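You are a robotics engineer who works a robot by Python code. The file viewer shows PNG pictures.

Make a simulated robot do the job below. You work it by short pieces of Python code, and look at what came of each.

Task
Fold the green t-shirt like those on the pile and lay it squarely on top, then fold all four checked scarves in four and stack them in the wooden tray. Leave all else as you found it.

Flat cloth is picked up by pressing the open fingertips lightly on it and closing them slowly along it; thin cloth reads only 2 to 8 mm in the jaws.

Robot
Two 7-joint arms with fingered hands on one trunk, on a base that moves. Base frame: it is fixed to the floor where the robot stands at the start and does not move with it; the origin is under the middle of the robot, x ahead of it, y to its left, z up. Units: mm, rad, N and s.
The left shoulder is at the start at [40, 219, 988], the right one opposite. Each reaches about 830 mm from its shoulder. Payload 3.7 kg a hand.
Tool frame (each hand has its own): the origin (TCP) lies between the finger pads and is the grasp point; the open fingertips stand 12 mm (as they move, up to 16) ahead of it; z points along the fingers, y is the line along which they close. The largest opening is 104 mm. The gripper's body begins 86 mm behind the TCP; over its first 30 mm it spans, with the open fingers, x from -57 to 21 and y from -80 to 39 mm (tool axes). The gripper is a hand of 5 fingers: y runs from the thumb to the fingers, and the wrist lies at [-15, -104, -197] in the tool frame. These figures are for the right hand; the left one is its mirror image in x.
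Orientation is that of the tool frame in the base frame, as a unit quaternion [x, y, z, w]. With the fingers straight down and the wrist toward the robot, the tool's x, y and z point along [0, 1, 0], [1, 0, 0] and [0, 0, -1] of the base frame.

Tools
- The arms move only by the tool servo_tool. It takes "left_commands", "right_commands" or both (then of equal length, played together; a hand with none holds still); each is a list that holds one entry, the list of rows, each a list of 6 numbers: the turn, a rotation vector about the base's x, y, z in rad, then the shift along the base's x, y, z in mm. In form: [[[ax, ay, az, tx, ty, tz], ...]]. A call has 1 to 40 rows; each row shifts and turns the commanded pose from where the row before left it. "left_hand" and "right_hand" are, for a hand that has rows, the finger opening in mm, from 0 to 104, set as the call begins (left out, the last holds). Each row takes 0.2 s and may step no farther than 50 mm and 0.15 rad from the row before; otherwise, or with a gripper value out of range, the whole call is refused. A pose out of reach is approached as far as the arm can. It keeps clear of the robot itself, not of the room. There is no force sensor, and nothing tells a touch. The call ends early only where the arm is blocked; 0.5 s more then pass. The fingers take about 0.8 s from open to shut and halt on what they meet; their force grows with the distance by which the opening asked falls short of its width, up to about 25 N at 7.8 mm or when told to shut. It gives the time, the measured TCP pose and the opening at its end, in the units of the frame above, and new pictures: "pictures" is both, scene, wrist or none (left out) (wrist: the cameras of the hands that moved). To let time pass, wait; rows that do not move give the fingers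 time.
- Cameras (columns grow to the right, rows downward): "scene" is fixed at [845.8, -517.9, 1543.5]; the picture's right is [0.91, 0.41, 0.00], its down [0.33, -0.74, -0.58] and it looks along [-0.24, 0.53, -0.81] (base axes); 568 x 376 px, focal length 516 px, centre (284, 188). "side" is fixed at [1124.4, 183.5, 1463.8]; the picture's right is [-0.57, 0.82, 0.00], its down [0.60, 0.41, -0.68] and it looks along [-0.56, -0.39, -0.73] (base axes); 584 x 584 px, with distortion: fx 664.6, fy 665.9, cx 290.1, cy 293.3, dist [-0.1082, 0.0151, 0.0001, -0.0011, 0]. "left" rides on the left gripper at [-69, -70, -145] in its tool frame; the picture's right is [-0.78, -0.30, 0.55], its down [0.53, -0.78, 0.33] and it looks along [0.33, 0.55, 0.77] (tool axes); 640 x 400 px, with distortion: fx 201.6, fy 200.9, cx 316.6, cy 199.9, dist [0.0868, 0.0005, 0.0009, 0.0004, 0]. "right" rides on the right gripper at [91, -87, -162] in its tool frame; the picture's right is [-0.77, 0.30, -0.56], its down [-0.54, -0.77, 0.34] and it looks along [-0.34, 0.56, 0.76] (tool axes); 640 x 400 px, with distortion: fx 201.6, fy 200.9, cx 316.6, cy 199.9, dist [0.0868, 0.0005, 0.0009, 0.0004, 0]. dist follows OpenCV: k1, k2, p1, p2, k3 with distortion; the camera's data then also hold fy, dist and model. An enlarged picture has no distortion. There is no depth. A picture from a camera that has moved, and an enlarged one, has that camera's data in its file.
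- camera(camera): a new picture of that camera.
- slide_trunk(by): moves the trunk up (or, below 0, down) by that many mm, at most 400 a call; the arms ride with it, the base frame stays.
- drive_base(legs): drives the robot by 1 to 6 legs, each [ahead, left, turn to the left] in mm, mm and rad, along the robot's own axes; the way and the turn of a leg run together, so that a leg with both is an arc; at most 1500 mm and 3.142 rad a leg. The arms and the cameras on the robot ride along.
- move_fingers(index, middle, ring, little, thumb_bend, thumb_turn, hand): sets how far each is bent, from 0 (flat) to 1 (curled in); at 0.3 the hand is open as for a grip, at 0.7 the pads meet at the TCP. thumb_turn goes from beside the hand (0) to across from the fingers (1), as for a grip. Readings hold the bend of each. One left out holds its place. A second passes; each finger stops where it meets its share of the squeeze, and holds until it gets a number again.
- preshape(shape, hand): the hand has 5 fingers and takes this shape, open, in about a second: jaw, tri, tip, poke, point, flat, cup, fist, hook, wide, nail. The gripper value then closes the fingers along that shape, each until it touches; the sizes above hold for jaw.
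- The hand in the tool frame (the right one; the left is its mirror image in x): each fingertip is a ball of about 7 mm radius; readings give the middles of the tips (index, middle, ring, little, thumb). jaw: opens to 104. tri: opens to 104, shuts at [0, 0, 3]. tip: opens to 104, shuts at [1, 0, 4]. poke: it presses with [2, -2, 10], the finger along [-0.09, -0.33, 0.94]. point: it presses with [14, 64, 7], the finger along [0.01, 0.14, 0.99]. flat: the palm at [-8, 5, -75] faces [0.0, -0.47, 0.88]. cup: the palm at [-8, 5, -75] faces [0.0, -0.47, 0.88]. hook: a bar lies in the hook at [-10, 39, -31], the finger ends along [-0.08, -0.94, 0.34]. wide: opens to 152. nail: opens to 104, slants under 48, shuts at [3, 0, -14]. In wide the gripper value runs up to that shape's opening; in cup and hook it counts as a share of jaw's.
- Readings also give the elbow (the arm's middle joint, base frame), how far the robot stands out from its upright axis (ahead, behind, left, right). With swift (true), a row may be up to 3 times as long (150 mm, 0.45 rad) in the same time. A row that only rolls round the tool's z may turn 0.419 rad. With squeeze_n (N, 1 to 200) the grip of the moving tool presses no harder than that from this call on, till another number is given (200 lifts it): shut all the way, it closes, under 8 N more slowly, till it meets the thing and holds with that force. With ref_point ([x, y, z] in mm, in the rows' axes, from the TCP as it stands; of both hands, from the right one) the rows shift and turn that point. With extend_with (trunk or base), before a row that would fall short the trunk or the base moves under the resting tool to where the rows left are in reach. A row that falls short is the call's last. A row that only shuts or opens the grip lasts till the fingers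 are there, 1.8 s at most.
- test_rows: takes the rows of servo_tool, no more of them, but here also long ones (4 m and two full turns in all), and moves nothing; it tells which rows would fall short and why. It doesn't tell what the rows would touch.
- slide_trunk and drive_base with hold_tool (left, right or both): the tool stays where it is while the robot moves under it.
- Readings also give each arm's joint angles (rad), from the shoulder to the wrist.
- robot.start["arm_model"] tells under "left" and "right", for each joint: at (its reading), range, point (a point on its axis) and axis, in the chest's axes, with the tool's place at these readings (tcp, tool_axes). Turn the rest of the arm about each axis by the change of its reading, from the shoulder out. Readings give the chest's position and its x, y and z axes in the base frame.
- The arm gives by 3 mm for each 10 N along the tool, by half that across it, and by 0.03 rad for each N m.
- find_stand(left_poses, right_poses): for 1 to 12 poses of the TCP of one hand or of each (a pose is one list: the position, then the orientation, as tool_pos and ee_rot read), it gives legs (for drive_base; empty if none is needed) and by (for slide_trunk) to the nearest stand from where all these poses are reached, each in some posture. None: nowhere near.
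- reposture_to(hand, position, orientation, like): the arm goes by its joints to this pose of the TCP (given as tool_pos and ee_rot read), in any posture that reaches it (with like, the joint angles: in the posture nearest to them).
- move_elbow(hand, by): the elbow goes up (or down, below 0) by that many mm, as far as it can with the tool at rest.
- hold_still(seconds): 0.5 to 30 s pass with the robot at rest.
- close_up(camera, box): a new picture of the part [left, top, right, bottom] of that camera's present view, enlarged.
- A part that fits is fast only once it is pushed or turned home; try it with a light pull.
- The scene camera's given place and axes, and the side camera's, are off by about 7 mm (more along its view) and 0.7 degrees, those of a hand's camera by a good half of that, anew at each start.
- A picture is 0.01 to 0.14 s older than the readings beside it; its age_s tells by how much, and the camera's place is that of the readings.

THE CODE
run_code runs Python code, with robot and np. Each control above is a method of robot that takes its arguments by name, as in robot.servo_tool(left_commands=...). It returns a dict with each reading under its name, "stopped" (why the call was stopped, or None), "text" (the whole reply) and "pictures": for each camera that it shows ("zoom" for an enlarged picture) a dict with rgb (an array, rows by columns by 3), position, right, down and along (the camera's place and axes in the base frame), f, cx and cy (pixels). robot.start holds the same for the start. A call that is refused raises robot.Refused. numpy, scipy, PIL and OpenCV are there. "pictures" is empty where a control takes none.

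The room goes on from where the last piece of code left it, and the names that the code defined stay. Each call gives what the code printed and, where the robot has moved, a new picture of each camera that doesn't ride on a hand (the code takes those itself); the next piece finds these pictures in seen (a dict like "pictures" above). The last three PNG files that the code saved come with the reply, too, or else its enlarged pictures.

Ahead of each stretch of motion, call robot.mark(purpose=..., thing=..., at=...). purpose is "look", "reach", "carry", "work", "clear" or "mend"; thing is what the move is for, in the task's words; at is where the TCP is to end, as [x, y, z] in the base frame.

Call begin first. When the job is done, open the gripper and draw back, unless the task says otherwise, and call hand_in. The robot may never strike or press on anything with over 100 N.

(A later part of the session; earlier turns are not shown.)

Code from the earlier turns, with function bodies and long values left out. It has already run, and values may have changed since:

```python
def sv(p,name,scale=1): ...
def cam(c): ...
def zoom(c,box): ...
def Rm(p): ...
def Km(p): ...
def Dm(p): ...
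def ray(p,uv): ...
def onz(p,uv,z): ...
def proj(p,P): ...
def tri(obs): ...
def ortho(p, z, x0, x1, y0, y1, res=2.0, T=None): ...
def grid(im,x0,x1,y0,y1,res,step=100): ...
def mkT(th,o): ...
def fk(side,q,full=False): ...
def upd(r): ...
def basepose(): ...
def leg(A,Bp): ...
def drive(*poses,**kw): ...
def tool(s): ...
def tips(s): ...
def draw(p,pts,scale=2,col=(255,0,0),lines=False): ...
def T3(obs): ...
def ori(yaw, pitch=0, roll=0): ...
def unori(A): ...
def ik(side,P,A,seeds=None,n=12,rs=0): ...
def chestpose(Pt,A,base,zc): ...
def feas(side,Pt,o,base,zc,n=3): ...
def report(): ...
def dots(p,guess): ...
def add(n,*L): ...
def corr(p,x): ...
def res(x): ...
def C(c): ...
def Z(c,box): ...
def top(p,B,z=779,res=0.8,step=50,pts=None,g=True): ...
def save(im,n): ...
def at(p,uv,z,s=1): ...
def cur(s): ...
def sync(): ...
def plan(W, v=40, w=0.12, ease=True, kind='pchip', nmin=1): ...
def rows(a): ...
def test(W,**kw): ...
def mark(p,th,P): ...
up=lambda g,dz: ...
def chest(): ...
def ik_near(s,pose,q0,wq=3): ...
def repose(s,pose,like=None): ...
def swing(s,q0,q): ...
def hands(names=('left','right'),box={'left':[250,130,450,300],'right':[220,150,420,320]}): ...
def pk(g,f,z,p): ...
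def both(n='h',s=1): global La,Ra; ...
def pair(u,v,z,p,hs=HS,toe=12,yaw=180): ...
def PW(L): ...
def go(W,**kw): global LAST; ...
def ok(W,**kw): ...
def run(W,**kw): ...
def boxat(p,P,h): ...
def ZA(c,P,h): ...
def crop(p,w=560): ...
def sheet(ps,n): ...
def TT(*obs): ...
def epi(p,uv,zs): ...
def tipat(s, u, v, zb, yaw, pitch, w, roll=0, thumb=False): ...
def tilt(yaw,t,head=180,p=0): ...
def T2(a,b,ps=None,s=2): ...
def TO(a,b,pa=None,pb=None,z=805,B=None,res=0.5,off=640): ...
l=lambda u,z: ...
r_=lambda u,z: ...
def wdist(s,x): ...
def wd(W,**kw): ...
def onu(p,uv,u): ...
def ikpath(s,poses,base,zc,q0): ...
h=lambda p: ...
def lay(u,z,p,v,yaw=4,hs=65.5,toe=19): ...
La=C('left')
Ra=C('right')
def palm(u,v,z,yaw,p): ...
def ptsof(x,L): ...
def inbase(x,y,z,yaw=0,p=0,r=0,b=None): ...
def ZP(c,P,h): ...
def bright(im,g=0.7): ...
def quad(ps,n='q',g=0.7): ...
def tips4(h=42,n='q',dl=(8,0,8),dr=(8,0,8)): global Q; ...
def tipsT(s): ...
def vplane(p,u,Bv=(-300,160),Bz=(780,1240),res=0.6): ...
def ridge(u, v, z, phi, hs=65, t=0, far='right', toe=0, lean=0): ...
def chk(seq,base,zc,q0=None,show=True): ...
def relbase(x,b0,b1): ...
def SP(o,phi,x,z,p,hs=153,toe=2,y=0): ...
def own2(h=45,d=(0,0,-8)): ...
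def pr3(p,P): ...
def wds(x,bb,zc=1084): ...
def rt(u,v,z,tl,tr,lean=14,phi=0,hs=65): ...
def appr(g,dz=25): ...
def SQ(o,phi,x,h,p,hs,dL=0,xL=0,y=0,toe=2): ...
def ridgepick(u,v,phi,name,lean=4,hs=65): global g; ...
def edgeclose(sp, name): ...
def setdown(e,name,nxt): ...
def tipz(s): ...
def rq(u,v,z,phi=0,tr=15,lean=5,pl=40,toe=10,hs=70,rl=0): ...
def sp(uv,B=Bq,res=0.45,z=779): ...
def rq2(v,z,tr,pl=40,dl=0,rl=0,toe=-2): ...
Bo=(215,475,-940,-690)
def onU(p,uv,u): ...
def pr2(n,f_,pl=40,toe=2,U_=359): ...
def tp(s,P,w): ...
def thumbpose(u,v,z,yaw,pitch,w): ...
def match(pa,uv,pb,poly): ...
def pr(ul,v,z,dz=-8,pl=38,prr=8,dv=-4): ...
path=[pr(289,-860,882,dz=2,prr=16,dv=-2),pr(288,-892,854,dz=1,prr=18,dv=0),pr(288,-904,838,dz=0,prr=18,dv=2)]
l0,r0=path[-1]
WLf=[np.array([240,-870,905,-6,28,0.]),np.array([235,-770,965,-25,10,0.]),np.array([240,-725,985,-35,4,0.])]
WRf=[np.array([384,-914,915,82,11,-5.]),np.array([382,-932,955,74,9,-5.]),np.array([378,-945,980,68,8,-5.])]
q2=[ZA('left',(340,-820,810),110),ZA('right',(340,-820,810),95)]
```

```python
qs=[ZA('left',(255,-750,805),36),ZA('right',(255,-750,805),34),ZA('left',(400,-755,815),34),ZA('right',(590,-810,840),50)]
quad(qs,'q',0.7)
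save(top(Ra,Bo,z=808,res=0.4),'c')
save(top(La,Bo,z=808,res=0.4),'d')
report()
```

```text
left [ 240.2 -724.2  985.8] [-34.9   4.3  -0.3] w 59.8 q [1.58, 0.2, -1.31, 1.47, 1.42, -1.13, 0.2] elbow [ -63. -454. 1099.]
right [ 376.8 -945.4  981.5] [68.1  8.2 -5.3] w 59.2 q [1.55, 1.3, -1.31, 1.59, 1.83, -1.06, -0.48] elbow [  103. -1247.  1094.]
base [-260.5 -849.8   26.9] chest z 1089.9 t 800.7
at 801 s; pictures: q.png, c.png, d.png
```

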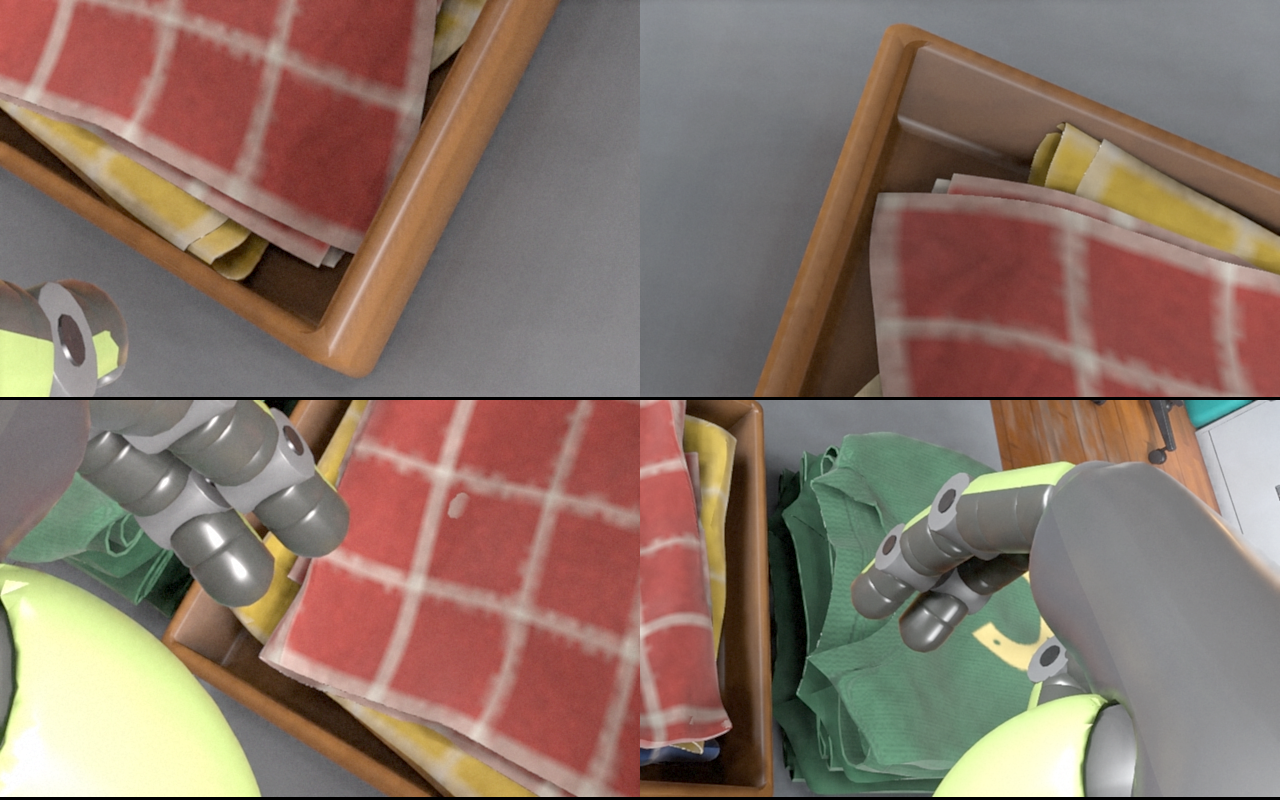

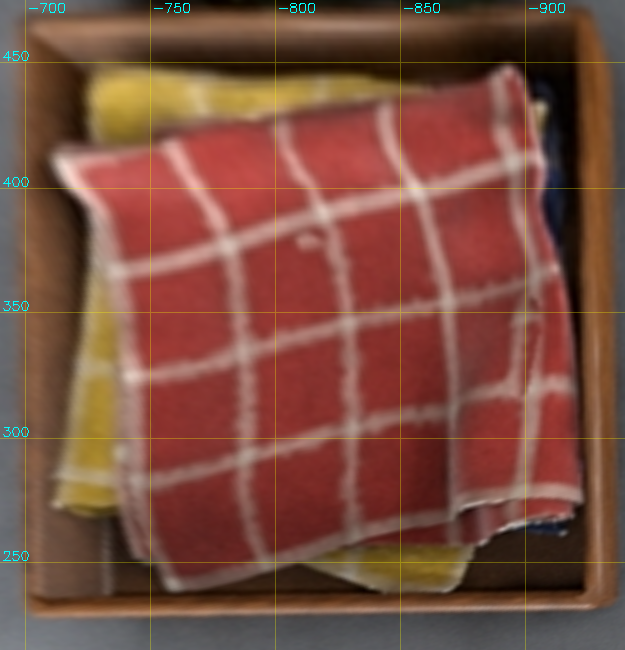

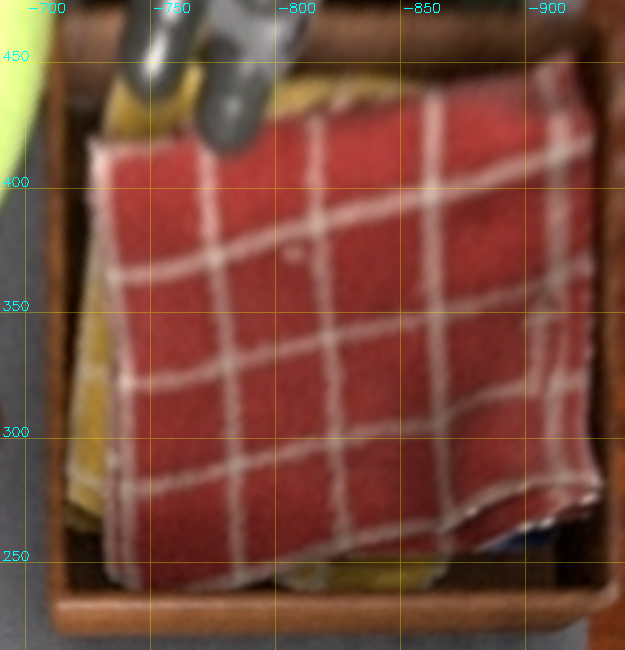

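Request:
hand_in()

```text
Handed in.
```

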